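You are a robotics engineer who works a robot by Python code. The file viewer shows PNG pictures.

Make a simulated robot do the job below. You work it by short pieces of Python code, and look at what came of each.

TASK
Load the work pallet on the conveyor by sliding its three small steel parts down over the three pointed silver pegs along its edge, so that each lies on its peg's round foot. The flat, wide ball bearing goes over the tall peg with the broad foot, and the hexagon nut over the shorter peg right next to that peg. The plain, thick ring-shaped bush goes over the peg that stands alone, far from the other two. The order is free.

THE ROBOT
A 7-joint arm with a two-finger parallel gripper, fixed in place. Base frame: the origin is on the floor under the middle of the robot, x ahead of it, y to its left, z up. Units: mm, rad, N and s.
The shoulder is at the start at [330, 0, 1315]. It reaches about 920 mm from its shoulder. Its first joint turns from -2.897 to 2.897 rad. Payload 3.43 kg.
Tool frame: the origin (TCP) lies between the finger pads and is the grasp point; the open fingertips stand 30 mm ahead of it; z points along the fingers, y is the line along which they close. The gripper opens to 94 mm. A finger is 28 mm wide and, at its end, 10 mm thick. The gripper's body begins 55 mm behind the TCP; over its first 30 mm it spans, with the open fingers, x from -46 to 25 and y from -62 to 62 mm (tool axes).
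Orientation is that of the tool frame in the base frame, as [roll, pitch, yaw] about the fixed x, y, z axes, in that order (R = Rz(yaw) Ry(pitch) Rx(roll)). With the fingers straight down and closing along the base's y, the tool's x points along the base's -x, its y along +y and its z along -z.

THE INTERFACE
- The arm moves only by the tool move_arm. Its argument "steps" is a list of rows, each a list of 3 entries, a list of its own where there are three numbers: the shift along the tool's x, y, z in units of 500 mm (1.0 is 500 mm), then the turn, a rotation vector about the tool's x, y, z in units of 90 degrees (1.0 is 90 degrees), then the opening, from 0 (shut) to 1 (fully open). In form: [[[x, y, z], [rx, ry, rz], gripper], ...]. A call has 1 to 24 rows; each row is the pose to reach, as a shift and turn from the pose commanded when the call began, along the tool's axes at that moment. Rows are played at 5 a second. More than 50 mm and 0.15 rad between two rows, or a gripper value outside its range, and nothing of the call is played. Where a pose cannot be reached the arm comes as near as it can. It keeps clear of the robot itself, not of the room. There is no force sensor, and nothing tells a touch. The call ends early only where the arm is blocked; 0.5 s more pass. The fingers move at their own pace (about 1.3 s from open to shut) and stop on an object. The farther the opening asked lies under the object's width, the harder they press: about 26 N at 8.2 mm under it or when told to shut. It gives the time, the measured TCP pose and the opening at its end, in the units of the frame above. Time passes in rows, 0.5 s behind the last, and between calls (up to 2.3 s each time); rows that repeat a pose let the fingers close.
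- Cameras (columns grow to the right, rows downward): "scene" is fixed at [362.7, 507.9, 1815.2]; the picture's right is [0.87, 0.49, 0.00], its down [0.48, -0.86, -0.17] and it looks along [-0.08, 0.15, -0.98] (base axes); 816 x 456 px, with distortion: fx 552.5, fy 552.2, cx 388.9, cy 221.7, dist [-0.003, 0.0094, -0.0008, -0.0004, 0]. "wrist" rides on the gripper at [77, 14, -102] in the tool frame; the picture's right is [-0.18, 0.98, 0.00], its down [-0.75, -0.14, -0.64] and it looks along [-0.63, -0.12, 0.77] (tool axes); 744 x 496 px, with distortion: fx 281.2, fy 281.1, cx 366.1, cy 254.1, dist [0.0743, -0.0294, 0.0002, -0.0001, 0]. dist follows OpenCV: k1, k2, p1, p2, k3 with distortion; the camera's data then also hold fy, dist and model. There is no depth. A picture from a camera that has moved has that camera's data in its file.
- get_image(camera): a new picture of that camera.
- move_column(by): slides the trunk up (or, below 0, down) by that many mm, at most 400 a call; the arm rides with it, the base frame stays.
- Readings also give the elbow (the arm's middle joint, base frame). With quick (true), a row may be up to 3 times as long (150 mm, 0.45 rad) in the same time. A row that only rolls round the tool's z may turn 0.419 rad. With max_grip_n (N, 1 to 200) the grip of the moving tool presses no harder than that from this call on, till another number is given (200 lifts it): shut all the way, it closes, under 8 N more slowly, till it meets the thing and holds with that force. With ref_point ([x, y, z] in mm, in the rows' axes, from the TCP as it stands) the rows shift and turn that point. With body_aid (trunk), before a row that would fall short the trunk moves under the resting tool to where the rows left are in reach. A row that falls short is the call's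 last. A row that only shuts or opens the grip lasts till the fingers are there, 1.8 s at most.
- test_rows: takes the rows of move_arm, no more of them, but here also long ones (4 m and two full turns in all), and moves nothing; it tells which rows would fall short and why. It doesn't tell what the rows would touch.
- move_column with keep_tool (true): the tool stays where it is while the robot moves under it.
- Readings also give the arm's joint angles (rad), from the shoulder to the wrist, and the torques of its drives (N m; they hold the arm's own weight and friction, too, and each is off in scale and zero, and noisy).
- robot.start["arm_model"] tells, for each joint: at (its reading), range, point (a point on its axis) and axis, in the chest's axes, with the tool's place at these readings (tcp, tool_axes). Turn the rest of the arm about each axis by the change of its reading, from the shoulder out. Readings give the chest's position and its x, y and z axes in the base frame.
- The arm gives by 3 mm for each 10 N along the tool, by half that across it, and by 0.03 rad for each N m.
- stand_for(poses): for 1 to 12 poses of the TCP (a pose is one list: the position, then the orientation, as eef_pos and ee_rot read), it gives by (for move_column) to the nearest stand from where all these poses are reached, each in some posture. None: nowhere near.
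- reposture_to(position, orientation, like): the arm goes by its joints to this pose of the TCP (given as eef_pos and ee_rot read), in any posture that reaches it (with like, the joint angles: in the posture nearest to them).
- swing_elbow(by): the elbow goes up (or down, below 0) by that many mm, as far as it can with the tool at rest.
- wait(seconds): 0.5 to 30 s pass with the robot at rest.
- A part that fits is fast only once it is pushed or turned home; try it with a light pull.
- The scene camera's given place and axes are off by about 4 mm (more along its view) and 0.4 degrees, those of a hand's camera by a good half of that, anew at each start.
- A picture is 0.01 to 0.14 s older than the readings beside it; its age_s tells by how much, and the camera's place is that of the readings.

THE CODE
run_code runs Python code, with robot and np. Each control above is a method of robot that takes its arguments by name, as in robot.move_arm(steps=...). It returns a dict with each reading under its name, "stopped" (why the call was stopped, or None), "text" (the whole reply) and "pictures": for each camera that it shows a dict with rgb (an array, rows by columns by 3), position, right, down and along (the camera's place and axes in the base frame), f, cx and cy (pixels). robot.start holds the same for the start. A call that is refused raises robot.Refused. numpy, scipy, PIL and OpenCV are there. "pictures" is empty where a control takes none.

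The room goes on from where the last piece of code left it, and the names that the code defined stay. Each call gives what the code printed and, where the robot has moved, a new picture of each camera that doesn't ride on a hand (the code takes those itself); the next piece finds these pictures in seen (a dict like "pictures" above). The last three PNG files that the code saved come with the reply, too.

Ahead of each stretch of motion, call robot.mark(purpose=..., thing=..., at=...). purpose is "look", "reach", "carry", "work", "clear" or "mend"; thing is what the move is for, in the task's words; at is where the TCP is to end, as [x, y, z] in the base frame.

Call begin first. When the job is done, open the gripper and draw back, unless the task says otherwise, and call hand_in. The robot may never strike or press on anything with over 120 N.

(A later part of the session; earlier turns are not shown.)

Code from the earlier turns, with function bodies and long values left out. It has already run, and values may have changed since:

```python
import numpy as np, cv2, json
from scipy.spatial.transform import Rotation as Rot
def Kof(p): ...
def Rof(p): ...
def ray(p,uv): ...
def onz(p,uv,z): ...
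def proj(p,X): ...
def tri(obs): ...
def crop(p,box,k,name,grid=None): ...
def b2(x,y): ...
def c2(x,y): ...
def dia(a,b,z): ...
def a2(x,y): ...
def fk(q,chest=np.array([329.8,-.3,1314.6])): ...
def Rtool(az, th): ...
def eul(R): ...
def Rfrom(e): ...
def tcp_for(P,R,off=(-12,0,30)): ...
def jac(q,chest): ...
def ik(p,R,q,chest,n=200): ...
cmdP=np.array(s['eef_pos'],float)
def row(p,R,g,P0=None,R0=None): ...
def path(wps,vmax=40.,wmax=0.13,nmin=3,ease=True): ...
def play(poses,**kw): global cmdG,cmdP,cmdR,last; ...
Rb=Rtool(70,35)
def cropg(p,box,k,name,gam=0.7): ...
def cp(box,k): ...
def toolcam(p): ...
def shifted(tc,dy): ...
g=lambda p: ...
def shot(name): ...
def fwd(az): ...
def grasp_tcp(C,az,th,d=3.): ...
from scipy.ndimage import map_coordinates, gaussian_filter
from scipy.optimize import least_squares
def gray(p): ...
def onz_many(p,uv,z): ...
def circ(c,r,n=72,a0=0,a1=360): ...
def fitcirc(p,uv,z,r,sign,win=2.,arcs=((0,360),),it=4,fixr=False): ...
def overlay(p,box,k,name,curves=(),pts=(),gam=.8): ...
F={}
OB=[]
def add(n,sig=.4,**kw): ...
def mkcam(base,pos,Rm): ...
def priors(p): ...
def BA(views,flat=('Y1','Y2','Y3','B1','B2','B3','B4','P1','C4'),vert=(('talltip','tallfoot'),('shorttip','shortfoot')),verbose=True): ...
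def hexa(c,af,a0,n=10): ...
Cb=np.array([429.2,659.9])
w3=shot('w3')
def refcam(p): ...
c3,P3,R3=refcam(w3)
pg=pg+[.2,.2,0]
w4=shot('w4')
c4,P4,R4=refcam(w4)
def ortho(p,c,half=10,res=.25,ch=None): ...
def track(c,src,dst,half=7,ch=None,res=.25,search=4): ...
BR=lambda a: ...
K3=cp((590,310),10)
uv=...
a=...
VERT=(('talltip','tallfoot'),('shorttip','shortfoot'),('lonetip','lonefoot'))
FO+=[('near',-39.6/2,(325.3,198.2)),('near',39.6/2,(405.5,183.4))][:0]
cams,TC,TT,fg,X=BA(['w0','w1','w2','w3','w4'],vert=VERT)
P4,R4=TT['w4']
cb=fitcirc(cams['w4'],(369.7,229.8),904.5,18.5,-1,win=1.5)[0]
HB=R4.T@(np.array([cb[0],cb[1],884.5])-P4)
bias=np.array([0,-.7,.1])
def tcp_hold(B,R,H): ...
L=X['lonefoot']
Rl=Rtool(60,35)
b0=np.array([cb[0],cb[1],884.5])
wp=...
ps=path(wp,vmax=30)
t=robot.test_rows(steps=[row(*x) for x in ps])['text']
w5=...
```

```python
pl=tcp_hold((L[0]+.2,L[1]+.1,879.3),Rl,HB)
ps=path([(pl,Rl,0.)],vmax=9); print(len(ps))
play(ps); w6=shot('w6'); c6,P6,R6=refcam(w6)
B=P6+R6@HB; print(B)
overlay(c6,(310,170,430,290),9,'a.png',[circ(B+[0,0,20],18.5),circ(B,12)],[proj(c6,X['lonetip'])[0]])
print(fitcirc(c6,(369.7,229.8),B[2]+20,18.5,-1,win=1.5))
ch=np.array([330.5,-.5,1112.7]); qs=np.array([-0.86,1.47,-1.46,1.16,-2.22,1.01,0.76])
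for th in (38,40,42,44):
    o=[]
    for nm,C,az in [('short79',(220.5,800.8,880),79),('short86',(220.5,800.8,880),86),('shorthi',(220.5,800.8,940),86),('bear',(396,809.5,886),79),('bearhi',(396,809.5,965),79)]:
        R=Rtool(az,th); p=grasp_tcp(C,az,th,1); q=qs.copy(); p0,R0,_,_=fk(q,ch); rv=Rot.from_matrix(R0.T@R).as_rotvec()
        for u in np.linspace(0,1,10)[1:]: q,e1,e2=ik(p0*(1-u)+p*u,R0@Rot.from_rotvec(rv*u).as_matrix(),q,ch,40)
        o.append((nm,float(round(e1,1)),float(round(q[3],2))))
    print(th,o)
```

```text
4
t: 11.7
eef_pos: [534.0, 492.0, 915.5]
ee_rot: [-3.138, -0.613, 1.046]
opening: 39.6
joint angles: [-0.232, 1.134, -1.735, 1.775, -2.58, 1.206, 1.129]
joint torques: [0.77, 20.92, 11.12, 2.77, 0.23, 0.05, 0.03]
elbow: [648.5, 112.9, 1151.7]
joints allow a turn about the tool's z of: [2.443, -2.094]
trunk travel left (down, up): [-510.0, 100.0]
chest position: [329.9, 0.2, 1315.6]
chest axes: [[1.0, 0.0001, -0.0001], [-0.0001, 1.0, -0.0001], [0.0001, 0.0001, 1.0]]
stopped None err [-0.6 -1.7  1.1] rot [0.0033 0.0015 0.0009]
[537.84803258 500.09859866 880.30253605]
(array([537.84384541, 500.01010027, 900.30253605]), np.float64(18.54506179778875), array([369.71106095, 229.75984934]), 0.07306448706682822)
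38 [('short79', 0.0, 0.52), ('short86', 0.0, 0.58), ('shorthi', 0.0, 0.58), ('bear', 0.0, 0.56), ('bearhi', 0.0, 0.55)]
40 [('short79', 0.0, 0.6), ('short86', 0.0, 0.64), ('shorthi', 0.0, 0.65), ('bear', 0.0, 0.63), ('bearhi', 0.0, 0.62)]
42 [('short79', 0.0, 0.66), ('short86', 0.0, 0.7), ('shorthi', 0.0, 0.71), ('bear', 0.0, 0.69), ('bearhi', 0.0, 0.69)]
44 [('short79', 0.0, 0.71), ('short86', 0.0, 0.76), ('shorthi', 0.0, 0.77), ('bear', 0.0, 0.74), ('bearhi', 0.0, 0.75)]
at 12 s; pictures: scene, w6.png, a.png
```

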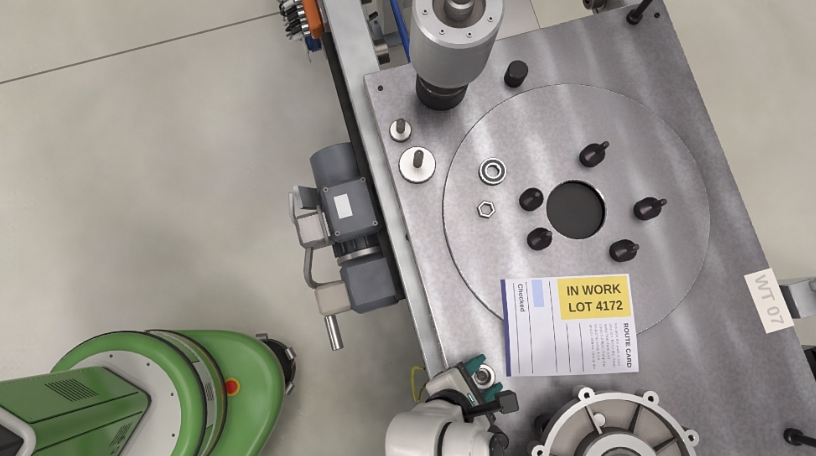

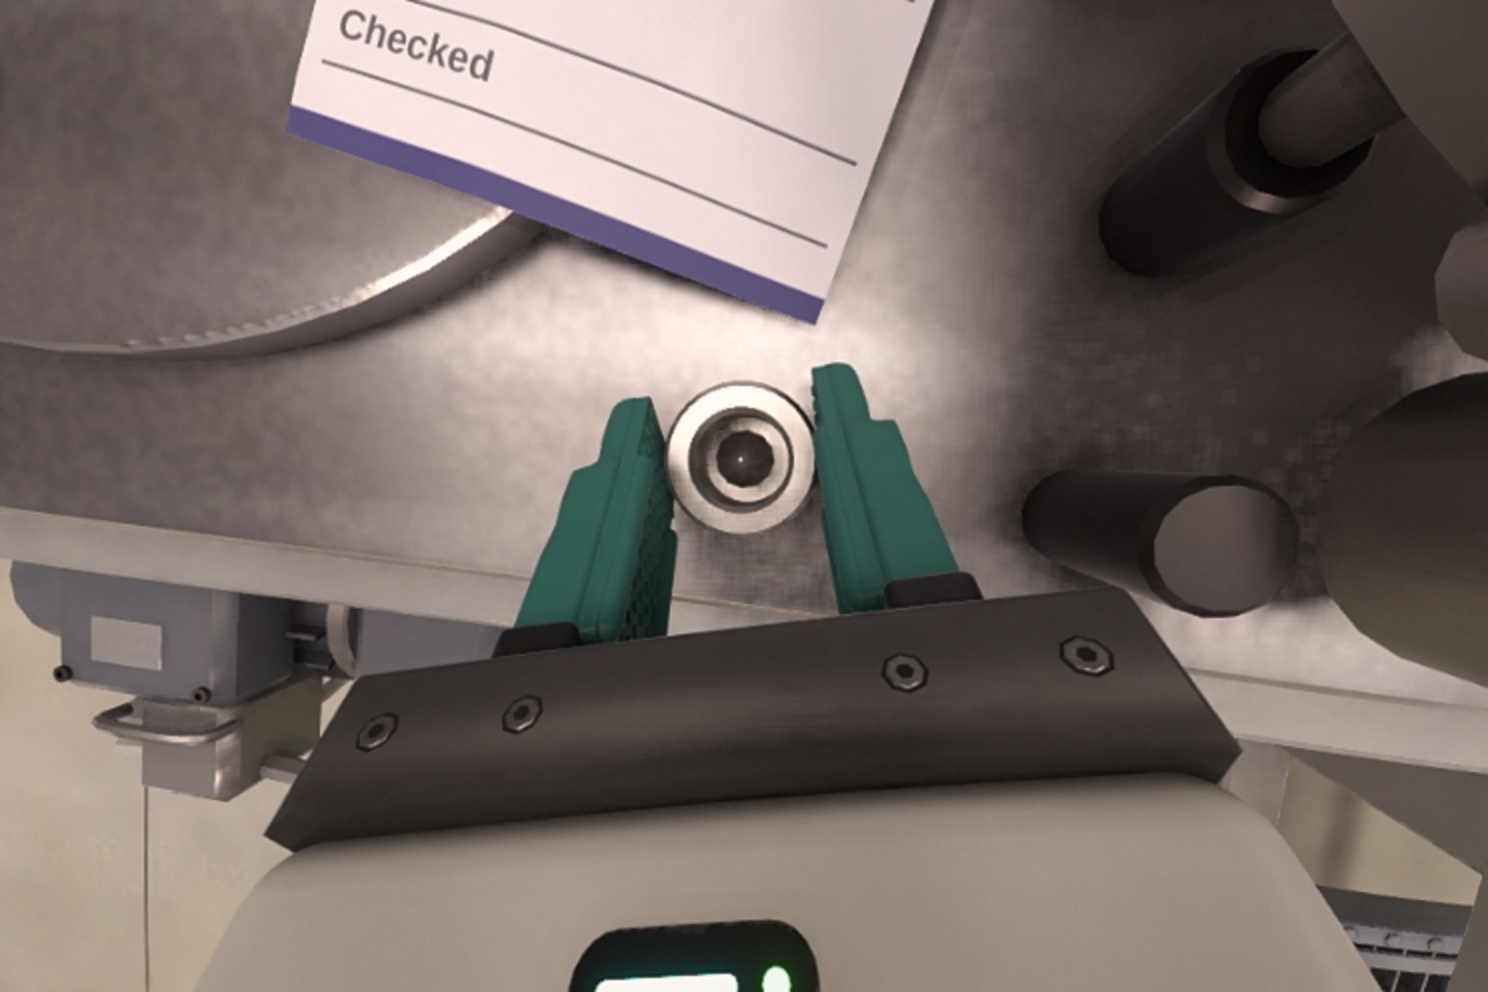

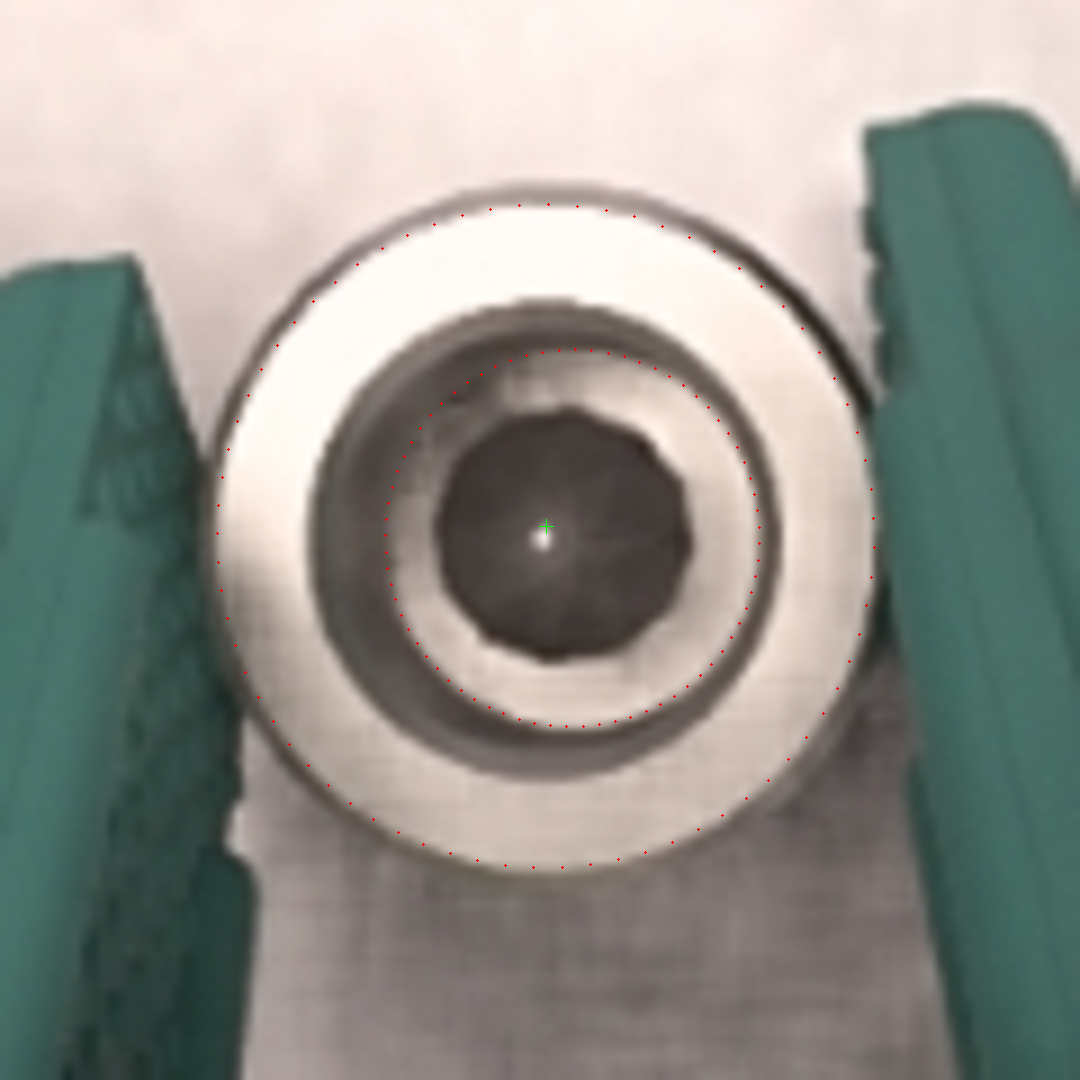

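```python
robot.mark(purpose='clear',thing='bush',at=[float(x) for x in pl+[-4,0,36]])
play([(pl,Rl,.56),(pl+[0,0,8],Rl,.56),(pl+[-1,0,22],Rl,.56),(pl+[-4,0,36],Rl,.56)]); w7=shot('w7')
c7,P7,R7=refcam(w7)
print(fitcirc(c7,proj(c7,L+[0,0,20])[0],899,18.5,-1,win=2.5))
TH=40; Rn=Rtool(79,TH); N=X['nut']
pn=grasp_tcp((N[0],N[1],885.3),79,TH,d=.7)-bias
wp=[(cmdP*.6+pn*.4+[-5,0,40],Rtool(68,37),.52),(pn+[0,0,36],Rn,.5)]
ps=path(wp,vmax=38); print(len(ps),[x[0].round() for x in ps])
t=robot.test_rows(steps=[row(*x) for x in ps])['text']; print(t)
```

```text
t: 13.5
eef_pos: [530.5, 493.2, 950.4]
ee_rot: [-3.14, -0.615, 1.045]
opening: 52.7
joint angles: [-0.234, 1.173, -1.686, 1.833, -2.529, 1.272, 1.129]
joint torques: [0.1, 21.53, 13.02, 2.87, 0.37, -0.44, 0.09]
elbow: [649.6, 113.9, 1167.5]
joints allow a turn about the tool's z of: [2.443, -2.269]
trunk travel left (down, up): [-510.0, 100.0]
chest position: [330.0, 0.3, 1315.4]
chest axes: [[1.0, 0.0, -0.0002], [0.0, 1.0, -0.0001], [0.0002, 0.0001, 1.0]]
stopped None err [-0.1 -0.5  0. ] rot [ 0.0042 -0.0009 -0.0013]
(array([538.59728763, 500.48005822, 899.        ]), np.float64(18.725873211824236), array([380.15596606, 225.14592289]), 0.0019003085170670175)
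8 [array([521., 512., 958.]), array([504., 542., 969.]), array([486., 579., 976.]), array([468., 617., 977.]), array([450., 654., 974.]), array([434., 693., 967.]), array([422., 722., 959.]), array([416., 738., 953.])]
every row is in reach
at 13 s; pictures: scene, w7.png
```

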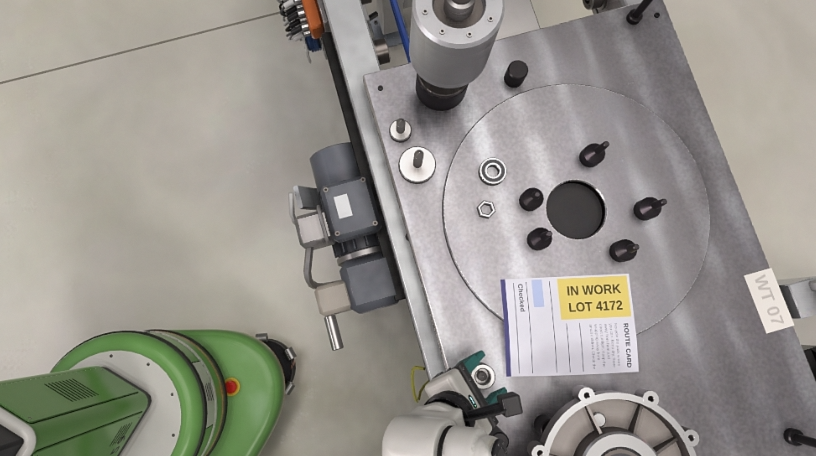

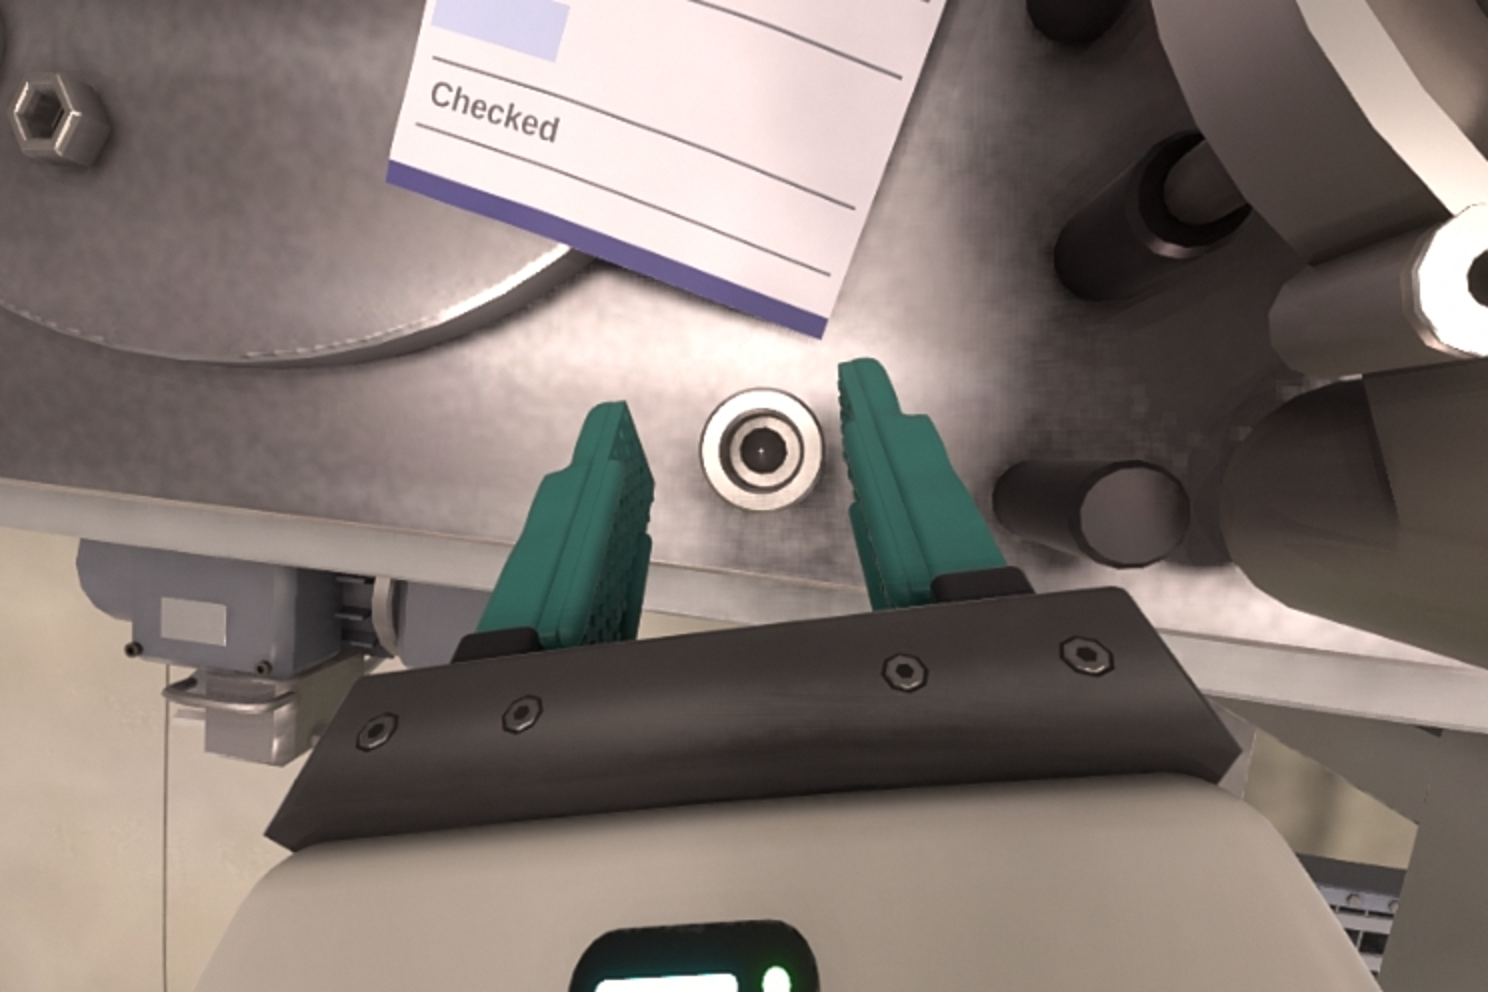

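```python
robot.mark(purpose='reach',thing='hexagon nut',at=[float(x) for x in pn])
play(ps); w8=shot('w8')
r=robot.move_column(by=-200,keep_tool=True); last=r; print(r['text'],r['stopped'])
w9=shot('w9')
```

```text
t: 15.9
eef_pos: [415.1, 737.6, 952.0]
ee_rot: [3.138, -0.695, 1.38]
opening: 46.9
joint angles: [-0.953, 1.21, -1.436, 0.897, -2.334, 0.85, 0.641]
joint torques: [-0.26, 31.6, 10.24, 3.35, 0.72, -0.71, 0.09]
elbow: [504.8, 306.2, 1189.1]
joints allow a turn about the tool's z of: [2.793, -3.665]
trunk travel left (down, up): [-510.0, 100.0]
chest position: [330.0, 0.4, 1315.4]
chest axes: [[1.0, 0.0001, -0.0001], [-0.0001, 1.0, -0.0002], [0.0001, 0.0002, 1.0]]
stopped None err [-0.5 -0.2 -0.8] rot [-0.0036 -0.0021 -0.0011]
t: 18.9
eef_pos: [415.6, 737.5, 952.4]
ee_rot: [3.138, -0.695, 1.38]
opening: 46.9
joint angles: [-0.892, 1.415, -1.365, 1.082, -2.203, 1.098, 0.642]
joint torques: [-1.07, 30.23, 11.94, 1.92, 0.48, -0.93, 0.18]
elbow: [534.2, 310.7, 1109.4]
out of reach, approached as far as the arm can: row 1
trunk travel left (down, up): [-354.0, 256.0]
chest position: [330.6, 1.0, 1159.9]
chest axes: [[1.0, 0.0, -0.0001], [0.0, 1.0, -0.0002], [0.0001, 0.0002, 1.0]] None
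at 19 s; pictures: scene, w8.png, w9.png
```

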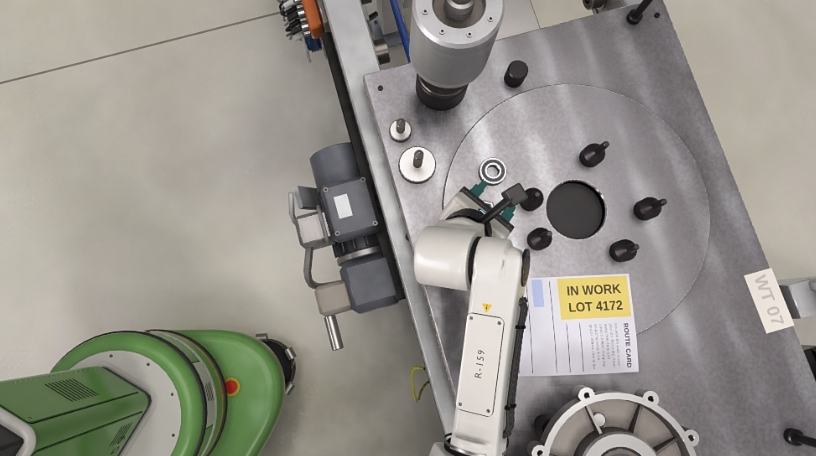

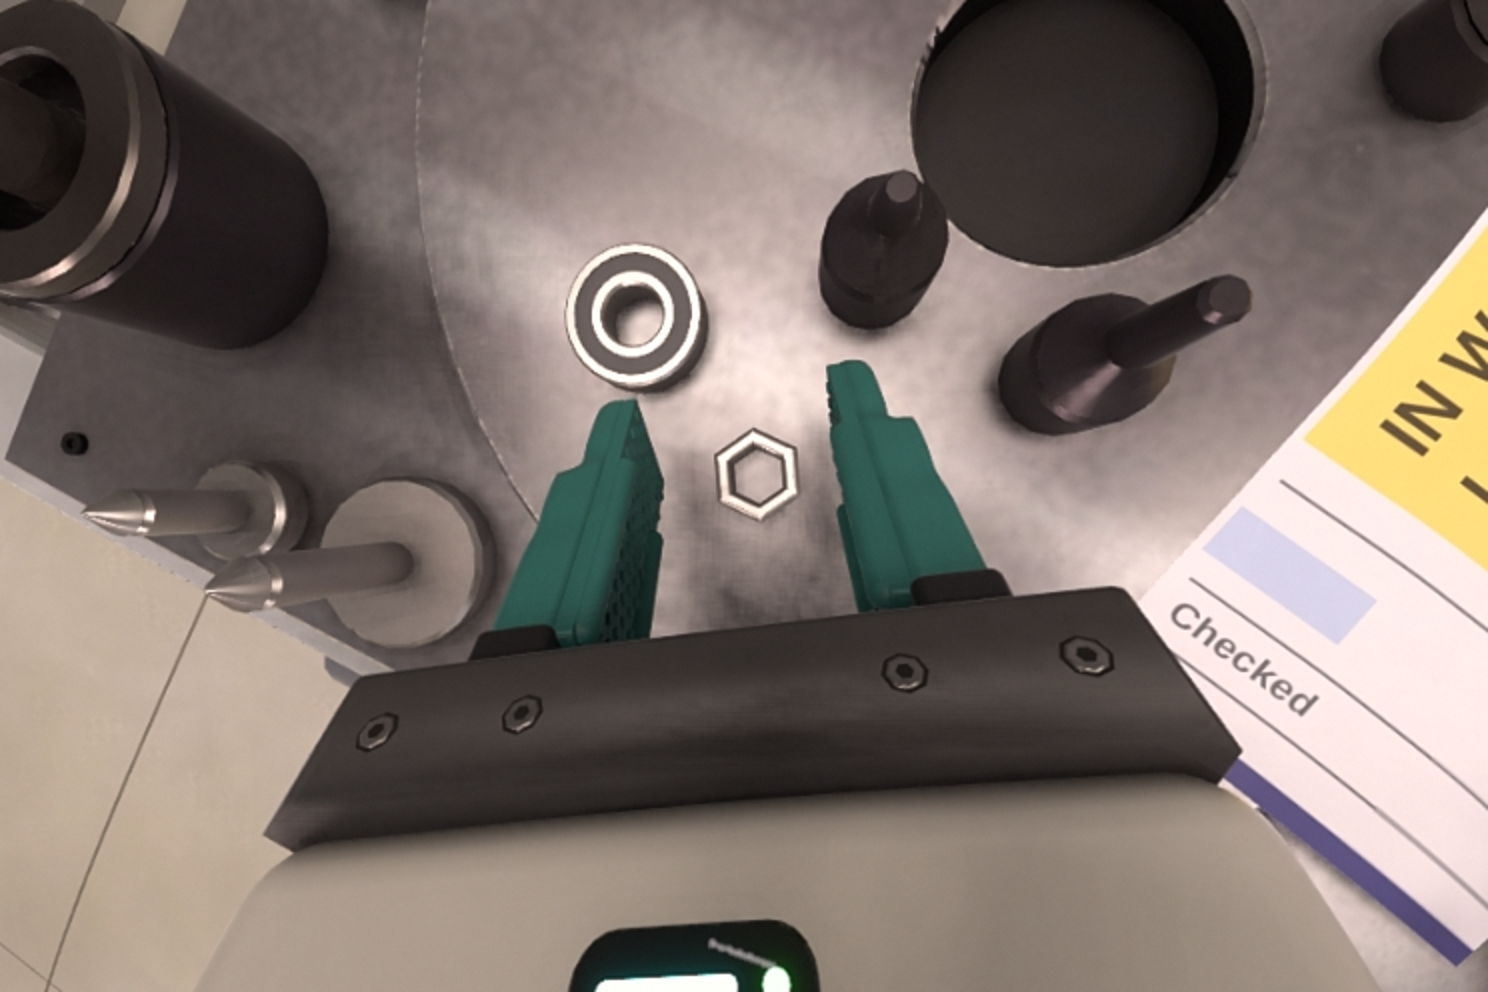

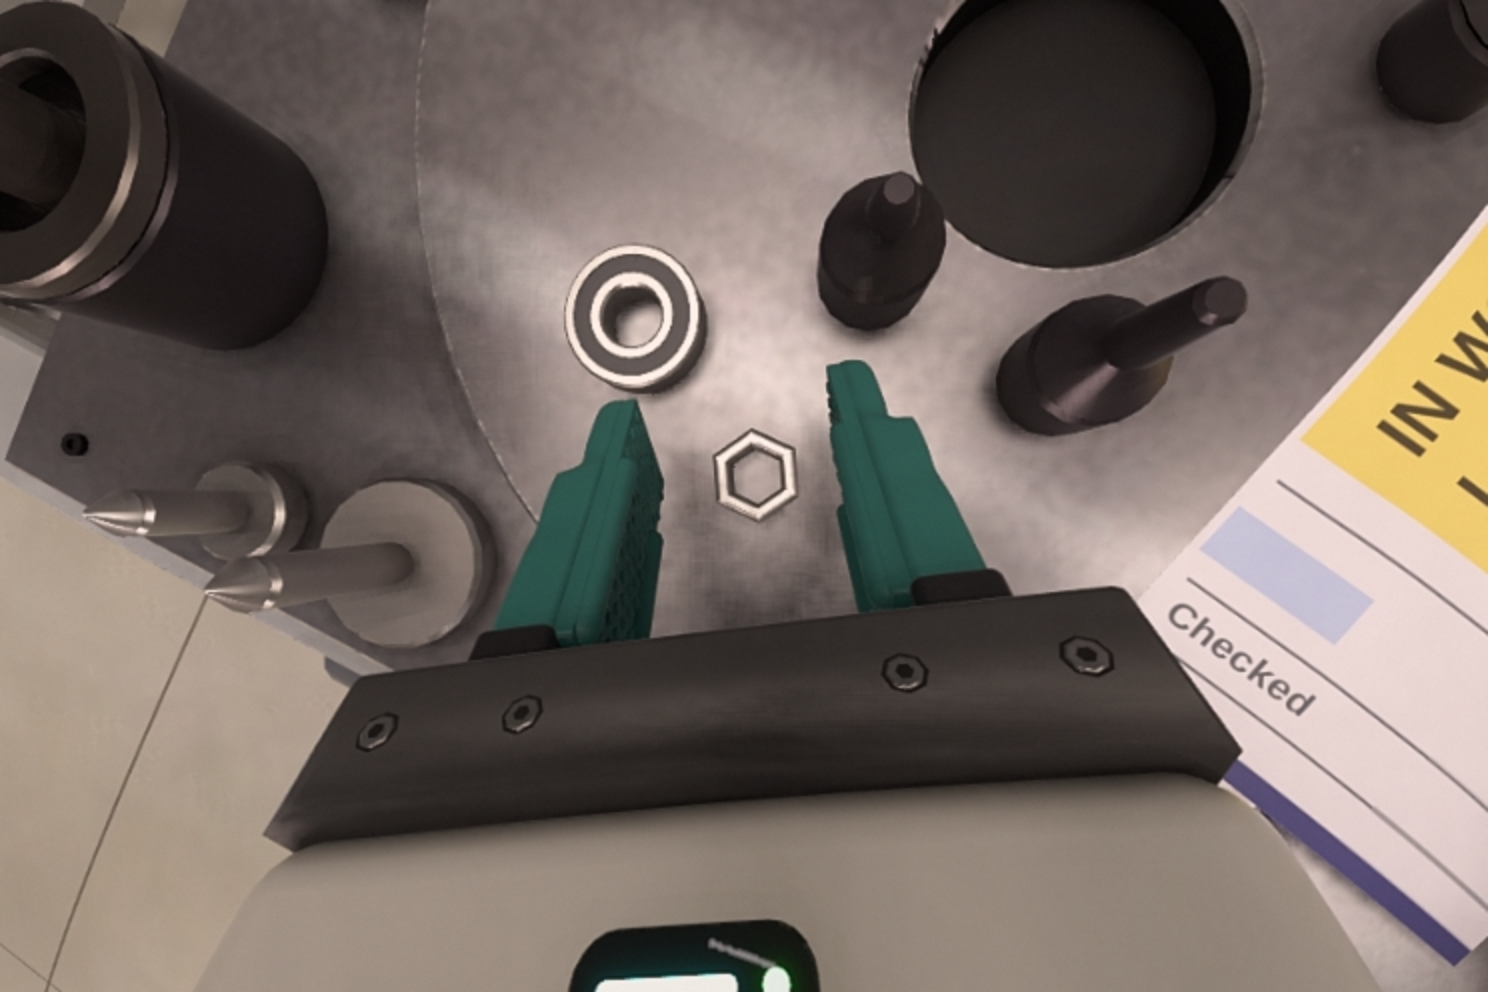

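```python
def tr(lst): return robot.test_rows(steps=[row(p,R,.5) for p,R in lst])['text']
def G_(C,az,th,d=1): return (grasp_tcp(C,az,th,d),Rtool(az,th))
for az in (79,86):
    print(az,tr([G_((417,746,885),79,40),G_((400,746,960),79,40),G_((276,770,965),az,40),G_((220.5,800.8,940),az,40),G_((220.5,800.8,880),az,40),G_((220.5,800.8,965),az,40),G_((396,809.5,940),79,40),G_((396,809.5,886),79,40),G_((396,809.5,965),79,40),G_((276,761,965),85,40),G_((276,761,880),85,40)]))
c9,P9,R9=refcam(w9); print(P9-cmdP)
nx,ny,_=X['nut']
overlay(c9,(345,205,410,270),16,'a.png',[hexa((nx,ny,893),27,19),hexa((nx,ny,885),17.5,19)])
overlay(c9,(25,205,260,335),6,'b.png',[],[proj(c9,X[k])[0] for k in('talltip','shorttip','tallfoot','shortfoot','hole')])
overlay(c9,(420,70,660,330),5,'c.png',[],[proj(c9,X[k])[0] for k in('b1tip','b2tip','Y1','B1','B2')])
```

```text
79 every row is in reach
86 every row is in reach
[-0.01223055 -0.43774681  0.31935118]
at 19 s; pictures: scene, a.png, b.png, c.png
```

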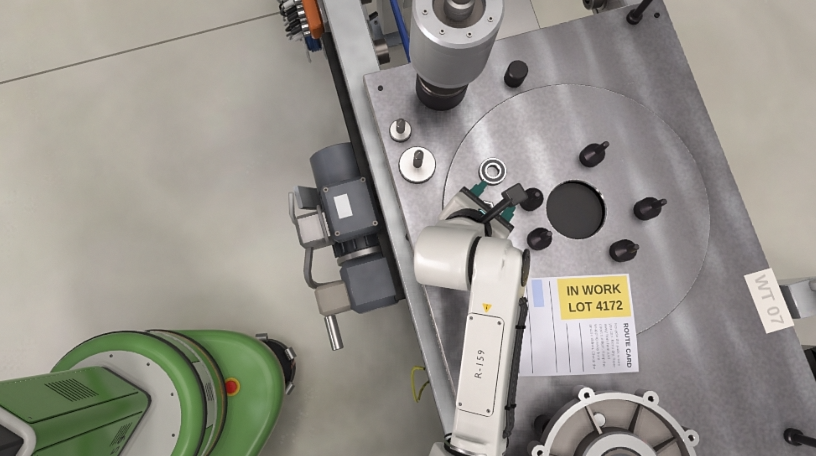

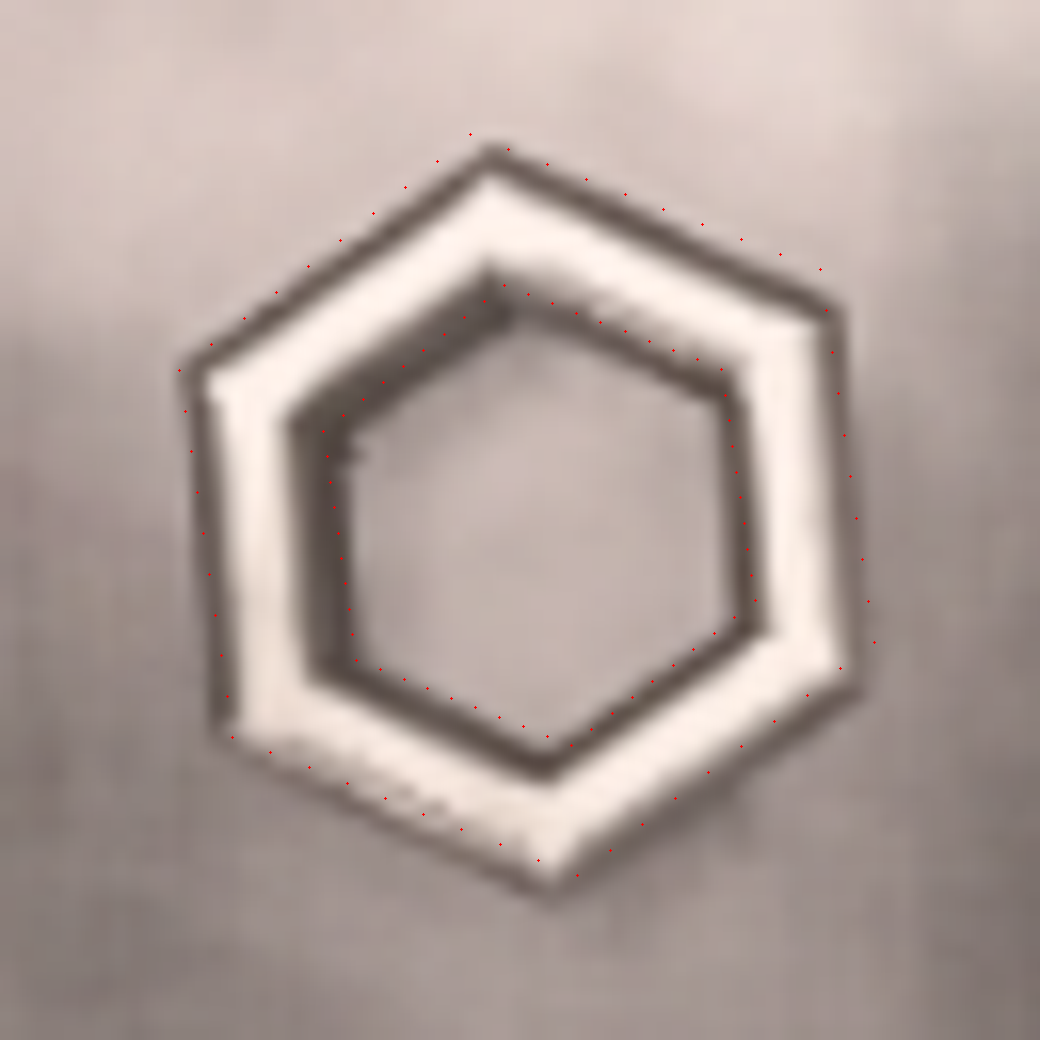

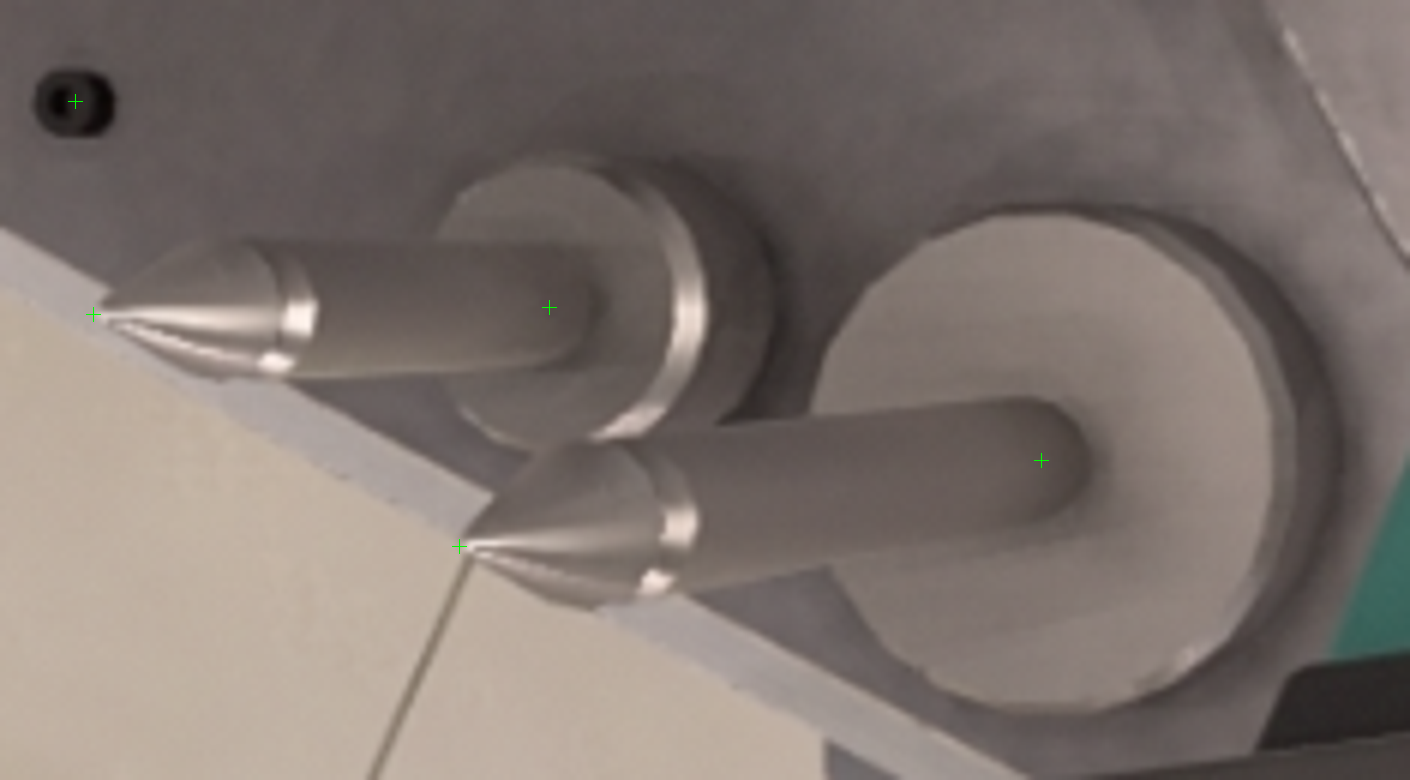

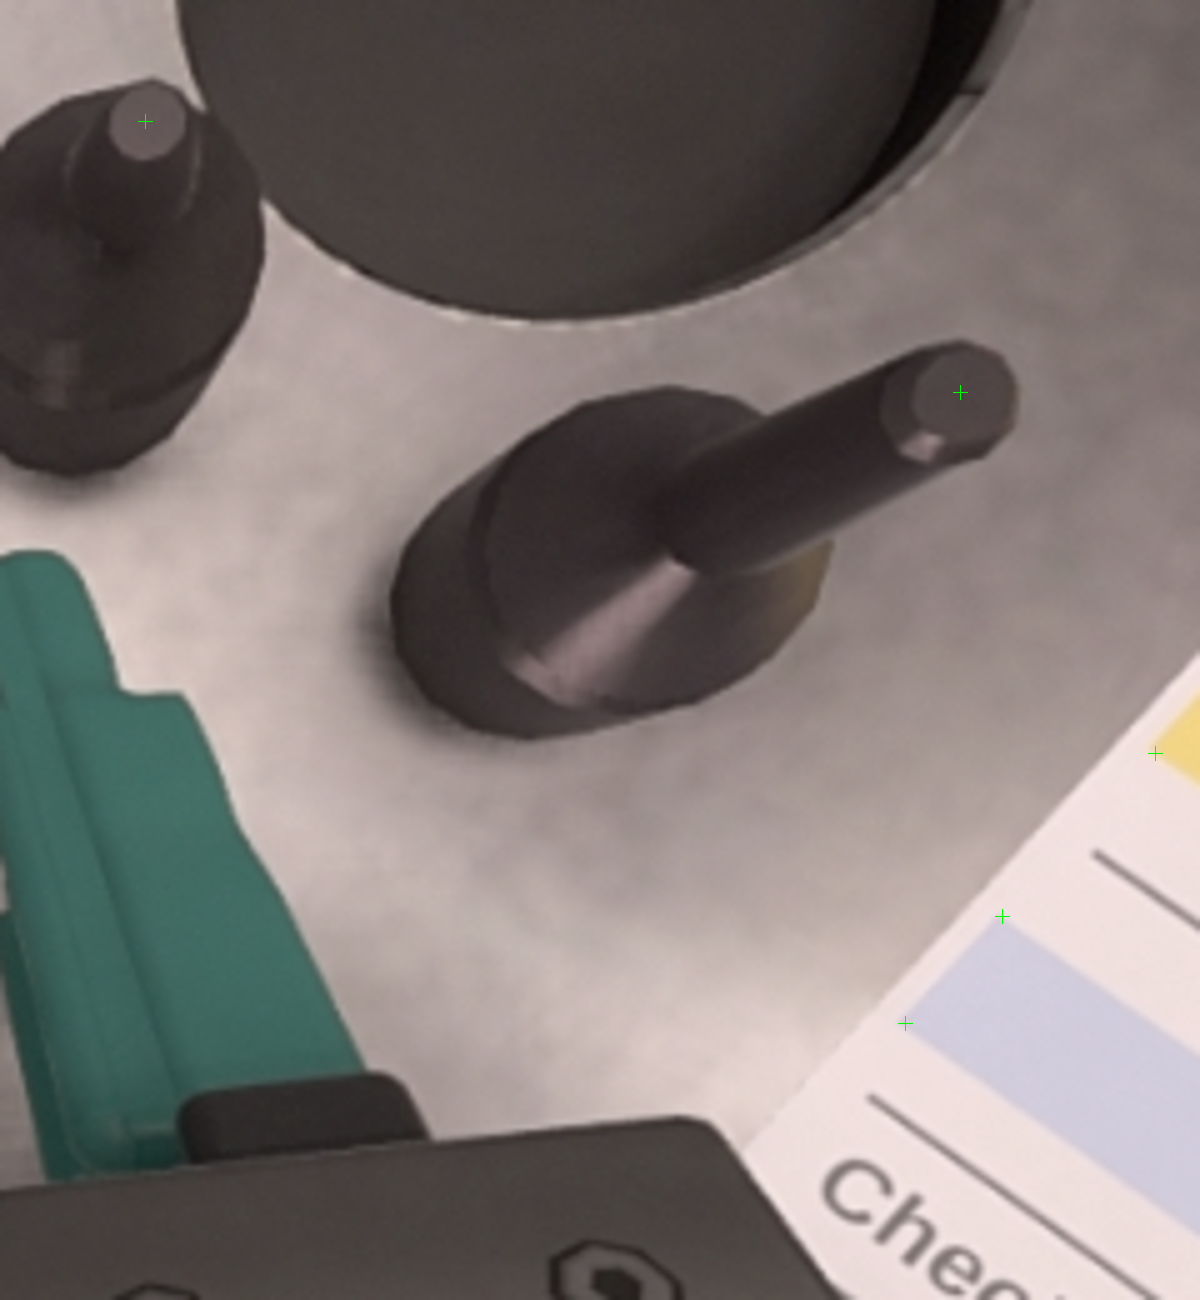

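```python
def fithex(p,c,a0,af,sign,win=1.3,sides=range(6),it=3):
    G=gaussian_filter(gray(p),.5); c=np.array(c,float)
    for _ in range(it):
        E=[];S=[];t=np.linspace(-win,win,53)
        for i in sides:
            n=fwd(a0+30+60*i); tg=fwd(a0+120+60*i)
            for u in np.linspace(-.36,.36,9)*af/np.sqrt(3):
                Q=c+np.outer(af/2+t,n)+u*tg; px=proj(p,Q); v=map_coordinates(G,[px[:,1],px[:,0]],order=3,prefilter=False); d=np.gradient(v)*sign; j=d.argmax()
                if 0<j<52: E.append(Q[j]);S.append(i)
        E=np.array(E);S=np.array(S)
        f=lambda x:(E[:,0]-x[0])*np.cos(np.radians(x[2]+30+60*S))+(E[:,1]-x[1])*np.sin(np.radians(x[2]+30+60*S))-x[3]/2
        o=least_squares(f,[c[0],c[1],a0,af],loss='soft_l1',f_scale=.15); c[:2]=o.x[:2];a0=o.x[2];af=o.x[3]
    return c,a0,af,proj(p,c)[0],float(np.median(np.abs(o.fun)))
h=fithex(c9,(nx,ny-.5,893),15.3,25,-1); print(h); print(fithex(c9,(nx,ny-.5,893),15.3,19,1))
for v,c in cams.items():
    if v in('w1','w3','w4'): print(v,fithex(c,(nx,ny,893),15.3,25,-1))
M9=cp((25,205),6);N9=cp((420,70),5)
add('nut',.3,w9=h[3]); add('talltip',.4,w9=M9(461,547)); add('shorttip',.4,w9=M9(96,315)); add('hole',.6,w9=M9(75,102))
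add('b1tip',.4,w9=N9(147,121)); add('b2tip',.4,w9=N9(965,391))
a=fitcirc(c9,proj(c9,X['bear'])[0],896.3,20,1,win=1.5); b=fitcirc(c9,proj(c9,X['bear'])[0],896.3,13.9,-1,win=1.5); print(a,b); add('bear',.2,w9=(a[2]+b[2])/2)
add('tallfoot',.6,w9=M9(1041,461)); add('shortfoot',.8,w9=M9(547,305))
c5=refcam(w5)[0]; c7=refcam(w7)[0]
for v,c,ns in(('w9',c9,('Y1','B1','B2','B3','B4')),('w7',c7,('B2','B4','P2','P1')),('w5',c5,('B4','P2','P1'))):
    for n in ns:
        src='w3'; uv,q=track(X[n],cams[src],c,4,BR if n[0]!='P' else None)
        if uv is not None and q>.9: add(n,.4,**{v:uv}); print(v,n,(uv-proj(c,X[n])[0]).round(1))
add('lonetip',.4,w5=cp((310,170),9)(585,528),w7=(380.3,225.2))
add('post',.7,w5=(566.5,262.5),w7=(565,256.5))
cams,TC,TT,fg,X=BA(['w0','w1','w2','w3','w4','w5','w7','w9'],vert=VERT)
c9=cams['w9']
def width(p,C,z,a,b):
    n=[np.cross(ray(p,u)[1],[0,0,1.]) for u in(a,b)]; o=p['position']
    return [float(np.dot(np.array(C)-o,m/np.linalg.norm(m))) for m in n]
print('short',width(c9,X['shortfoot'],0,M9(330,240),M9(330,376)),'tall',width(c9,X['tallfoot'],0,M9(760,421),M9(760,579)))
```

```text
(array([417.10506527, 745.62949485, 893.        ]), np.float64(14.912877877669638), np.float64(24.73112147852762), array([377.24961991, 237.25522094]), 0.05466973236254358)
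(array([417.04587007, 745.59302289, 893.        ]), np.float64(15.081028593342465), np.float64(19.48014723678633), array([377.1839201 , 237.33666881]), 0.049761732832564576)
w1 (array([417.27353509, 745.86659289, 893.        ]), np.float64(15.646857593045905), np.float64(24.65942670345168), array([304.20262306, 169.26520209]), 0.04789252097870378)
w3 (array([417.30607277, 746.10223728, 893.        ]), np.float64(15.343564037584525), np.float64(24.666403691655443), array([291.14497109, 114.37835722]), 0.05603928582066686)
w4 (array([417.36688378, 746.24902015, 893.        ]), np.float64(15.276508424936788), np.float64(24.557472156806934), array([273.55494764,  96.77019529]), 0.09546872637123904)
(array([395.8158972 , 809.40367458, 896.3       ]), np.float64(19.879117827050564), array([315.12456975, 157.0797642 ]), 0.003417447959913389) (array([395.83213462, 809.39998296, 896.3       ]), np.float64(13.848388654084523), array([315.14888118, 157.07609862]), 0.0032451668785311583)
w9 Y1 [-1.1 -0.3]
w9 B1 [-0.8 -0.1]
w9 B2 [-1.2 -0.3]
w9 B3 [-0.3  0.4]
w9 B4 [-0.5  0.9]
w7 B2 [1.9 0.2]
w7 B4 [-0.  -0.1]
w7 P1 [2.  0.7]
w5 B4 [ 0.3 -0.1]
rms 0.51 scene [ 2.6 -0.4 -7.4 -3.4  0.2  6. ] wrist [ 1.7 -0.8  2.6 -0.4  2.5  2. ] +- [0.8 0.3 1.2 1.5 1.8 1.6] fingers,disc [ 13.53 -13.64  29.7    0.97 883.71] [0.35 0.39 0.7  0.37 1.46]
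w0 [ 0.2 -0.5  0.4  0.4 -0.4 -0.7] true-cmd [ 0.  -0.6  0.4]
w1 [ 0.   0.  -0.4 -0.   0.4  1. ] true-cmd [ 0.1 -0.9 -0.4]
w2 [ 0.4  0.4 -0.1  0.4  0.1 -0.5] true-cmd [-0.  -0.8  0.3]
w3 [-0.1 -0.1  0.1 -0.2 -1.   0. ] true-cmd [-0.1 -0.6  0.4]
w4 [-0.4  0.2 -0.2 -0.1 -0.1 -0.6] true-cmd [ 0.3 -0.5 -0.3]
w5 [-0.3 -0.2  0.2  0.2  0.  -0.1] true-cmd [-0.6 -1.2 -0.2]
w7 [-0.1  0.   0.1  0.   0.3  0.3] true-cmd [-0.4 -1.1  0.5]
w9 [ 0.2  0.   0.   0.4 -0.   0.1] true-cmd [ 0.2 -0.4  0.4]
B1 [553.7 687.2 883.5] [0.5 0.6 1.5] [('w1', 0.2), ('sc', 0.2), ('w0', 0.1), ('w2', 0.3), ('w3', 0.1), ('w4', 0.2), ('w9', 0.1)]
B2 [539.4 678.2 883.5] [0.4 0.6 1.5] [('w1', 0.1), ('sc', 0.3), ('w0', 0.4), ('w2', 0.2), ('w3', 0.4), ('w4', 0.1), ('w9', 0.5), ('w7', 0.3)]
B3 [577.9 649.  884.1] [0.5 0.6 1.5] [('w1', 0.2), ('sc', 0.3), ('w0', 0.2), ('w2', 0.1), ('w3', 0.2), ('w4', 0.3), ('w9', 0.3)]
B4 [563.4 639.7 884.6] [0.5 0.6 1.5] [('w1', 0.4), ('sc', 0.3), ('w0', 0.5), ('w2', 0.3), ('w3', 0.2), ('w4', 0.1), ('w9', 0.5), ('w7', 0.4), ('w5', 0.1)]
C3 [761.5 631.9 876.3] [1.5 0.8 2. ] [('w1', 0.0), ('sc', 0.0)]
C4 [675.7 767.  883.7] [0.9 1.  1.5] [('sc', 0.1), ('w0', 0.2)]
P1 [500.4 656.8 883.7] [0.4 0.6 1.5] [('w1', 0.2), ('sc', 0.4), ('w0', 0.6), ('w7', 0.3)]
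P2 [584.5 522.9 868. ] [0.7 0.7 1.7] [('w1', 0.2), ('sc', 0.1), ('w2', 0.3), ('w3', 0.1)]
Y1 [575.4 700.6 883.5] [0.5 0.6 1.5] [('w1', 0.3), ('sc', 0.3), ('w0', 0.2), ('w2', 0.1), ('w3', 0.1), ('w9', 0.3)]
Y2 [611.5 643.6 883.7] [0.6 0.6 1.5] [('w1', 0.3), ('sc', 0.3), ('w2', 0.3), ('w3', 0.1), ('w4', 0.0)]
Y3 [709.5 705.2 883.7] [0.9 0.8 1.5] [('w1', 0.1), ('sc', 0.2), ('w2', 0.0)]
b1tip [475.3 796.3 935.8] [0.5 0.9 1.6] [('sc', 0.3), ('w1', 0.4), ('w2', 0.2), ('w9', 0.2)]
b2tip [517.6 742.7 956.3] [0.5 0.7 1.5] [('sc', 0.5), ('w0', 0.8), ('w1', 0.3), ('w2', 0.4), ('w9', 0.5)]
bear [396.  809.5 896.2] [0.5 0.9 1.6] [('sc', 0.0), ('w1', 0.0), ('w2', 0.1), ('w3', 0.0), ('w9', 0.1)]
bush0 [466.9 695.9 903.7] [0.4 0.7 1.8] [('sc', 0.2), ('w1', 0.1), ('w0', 0.2)]
bush1 [429.4 660.1 904.2] [0.4 0.6 1.9] [('w2', 0.0), ('w3', 0.0)]
hole [148.1 856.4 865.3] [1.8 1.4 2.2] [('sc', 0.1), ('w1', 0.1), ('w9', 0.0)]
lonefoot [538.7 500.5 878.5] [0.5 0.6 1.5] [('w3', 0.1), ('w4', 0.1), ('sc', 0.3)]
lonetip [538.6 500.5 900.3] [0.5 0.6 1.5] [('w3', 0.2), ('w4', 0.1), ('w5', 0.1), ('w7', 0.3)]
nut [417.4 745.8 893.3] [0.4 0.7 1.6] [('sc', 0.2), ('w0', 0.6), ('w1', 0.3), ('w2', 0.8), ('w3', 0.1), ('w4', 0.2), ('w9', 0.3)]
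post [601.1 428.9 923.8] [0.7 0.8 1.7] [('sc', 0.5), ('w0', 0.4), ('w1', 0.7), ('w5', 0.1), ('w7', 0.3)]
shortfoot [220.5 800.7 878.3] [1.  0.9 1.9] [('sc', 0.1), ('w1', 1.0), ('w2', 0.6), ('w9', 0.6)]
shorttip [220.4 800.7 924.7] [1.1 0.9 1.7] [('w1', 0.2), ('sc', 0.4), ('w9', 0.1)]
tallfoot [276.3 760.6 877.9] [0.8 0.8 1.8] [('sc', 0.1), ('w1', 0.6), ('w2', 1.5), ('w3', 0.5), ('w4', 0.5), ('w9', 0.1)]
talltip [276.3 760.6 946.7] [0.8 0.8 1.6] [('w1', 0.1), ('w2', 0.2), ('sc', 0.6), ('w9', 0.2)]
short [-8.120565059449607, 7.407198164701799] tall [-8.372320517469229, 7.697084465446139]
at 19 s; pictures: none, as the robot has not moved
```

```python
bias=np.array([0.1,-.5,.2]); AZN=75.2; Rn=Rtool(AZN,TH)
pn=grasp_tcp((417.3,745.7,885.2),AZN,TH,d=.7)-bias
ps=path([(pn,Rn,.40)],vmax=11); print(len(ps))
robot.mark(purpose='reach',thing='hexagon nut',at=[float(x) for x in pn])
play(ps+[(pn,Rn,0.)]); w10=shot('w10'); c10,P10,R10=refcam(w10)
h=fithex(c10,(417.3,745.7,893.3),15.2,24.7,-1); print(h,fithex(c10,(417.3,745.7,893.3),15.2,19.5,1),P10-cmdP,sep='\n')
overlay(c10,(320,185,430,285),10,'a.png',[hexa(h[0],24.7,h[1])])
```

```text
4
t: 20.7
eef_pos: [415.0, 736.2, 916.2]
ee_rot: [-3.138, -0.696, 1.308]
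opening: 26.7
joint angles: [-0.909, 1.375, -1.398, 1.068, -2.276, 1.08, 0.749]
joint torques: [-0.58, 32.12, 12.01, 1.5, 0.48, -0.73, 0.16]
elbow: [525.2, 310.1, 1093.3]
joints allow a turn about the tool's z of: [2.618, -0.698]
trunk travel left (down, up): [-354.0, 256.0]
chest position: [330.7, 1.0, 1159.9]
chest axes: [[1.0, 0.0, -0.0001], [0.0, 1.0, -0.0002], [0.0001, 0.0002, 1.0]]
stopped None err [ 0.2 -0.9 -0.4] rot [-0.0014  0.0032 -0.0022]
(array([417.08294587, 745.90686916, 893.3       ]), np.float64(15.33458982678321), np.float64(24.534086230319737), array([371.33772545, 231.50921697]), 0.05236665856326095)
(array([417.08253204, 745.82585396, 893.3       ]), np.float64(15.15489292250899), np.float64(19.706082525537013), array([371.39626982, 231.64765661]), 0.042409272114785956)
[ 0.1182388  -0.55954691  0.3795827 ]
at 21 s; pictures: scene, w10.png, a.png
```

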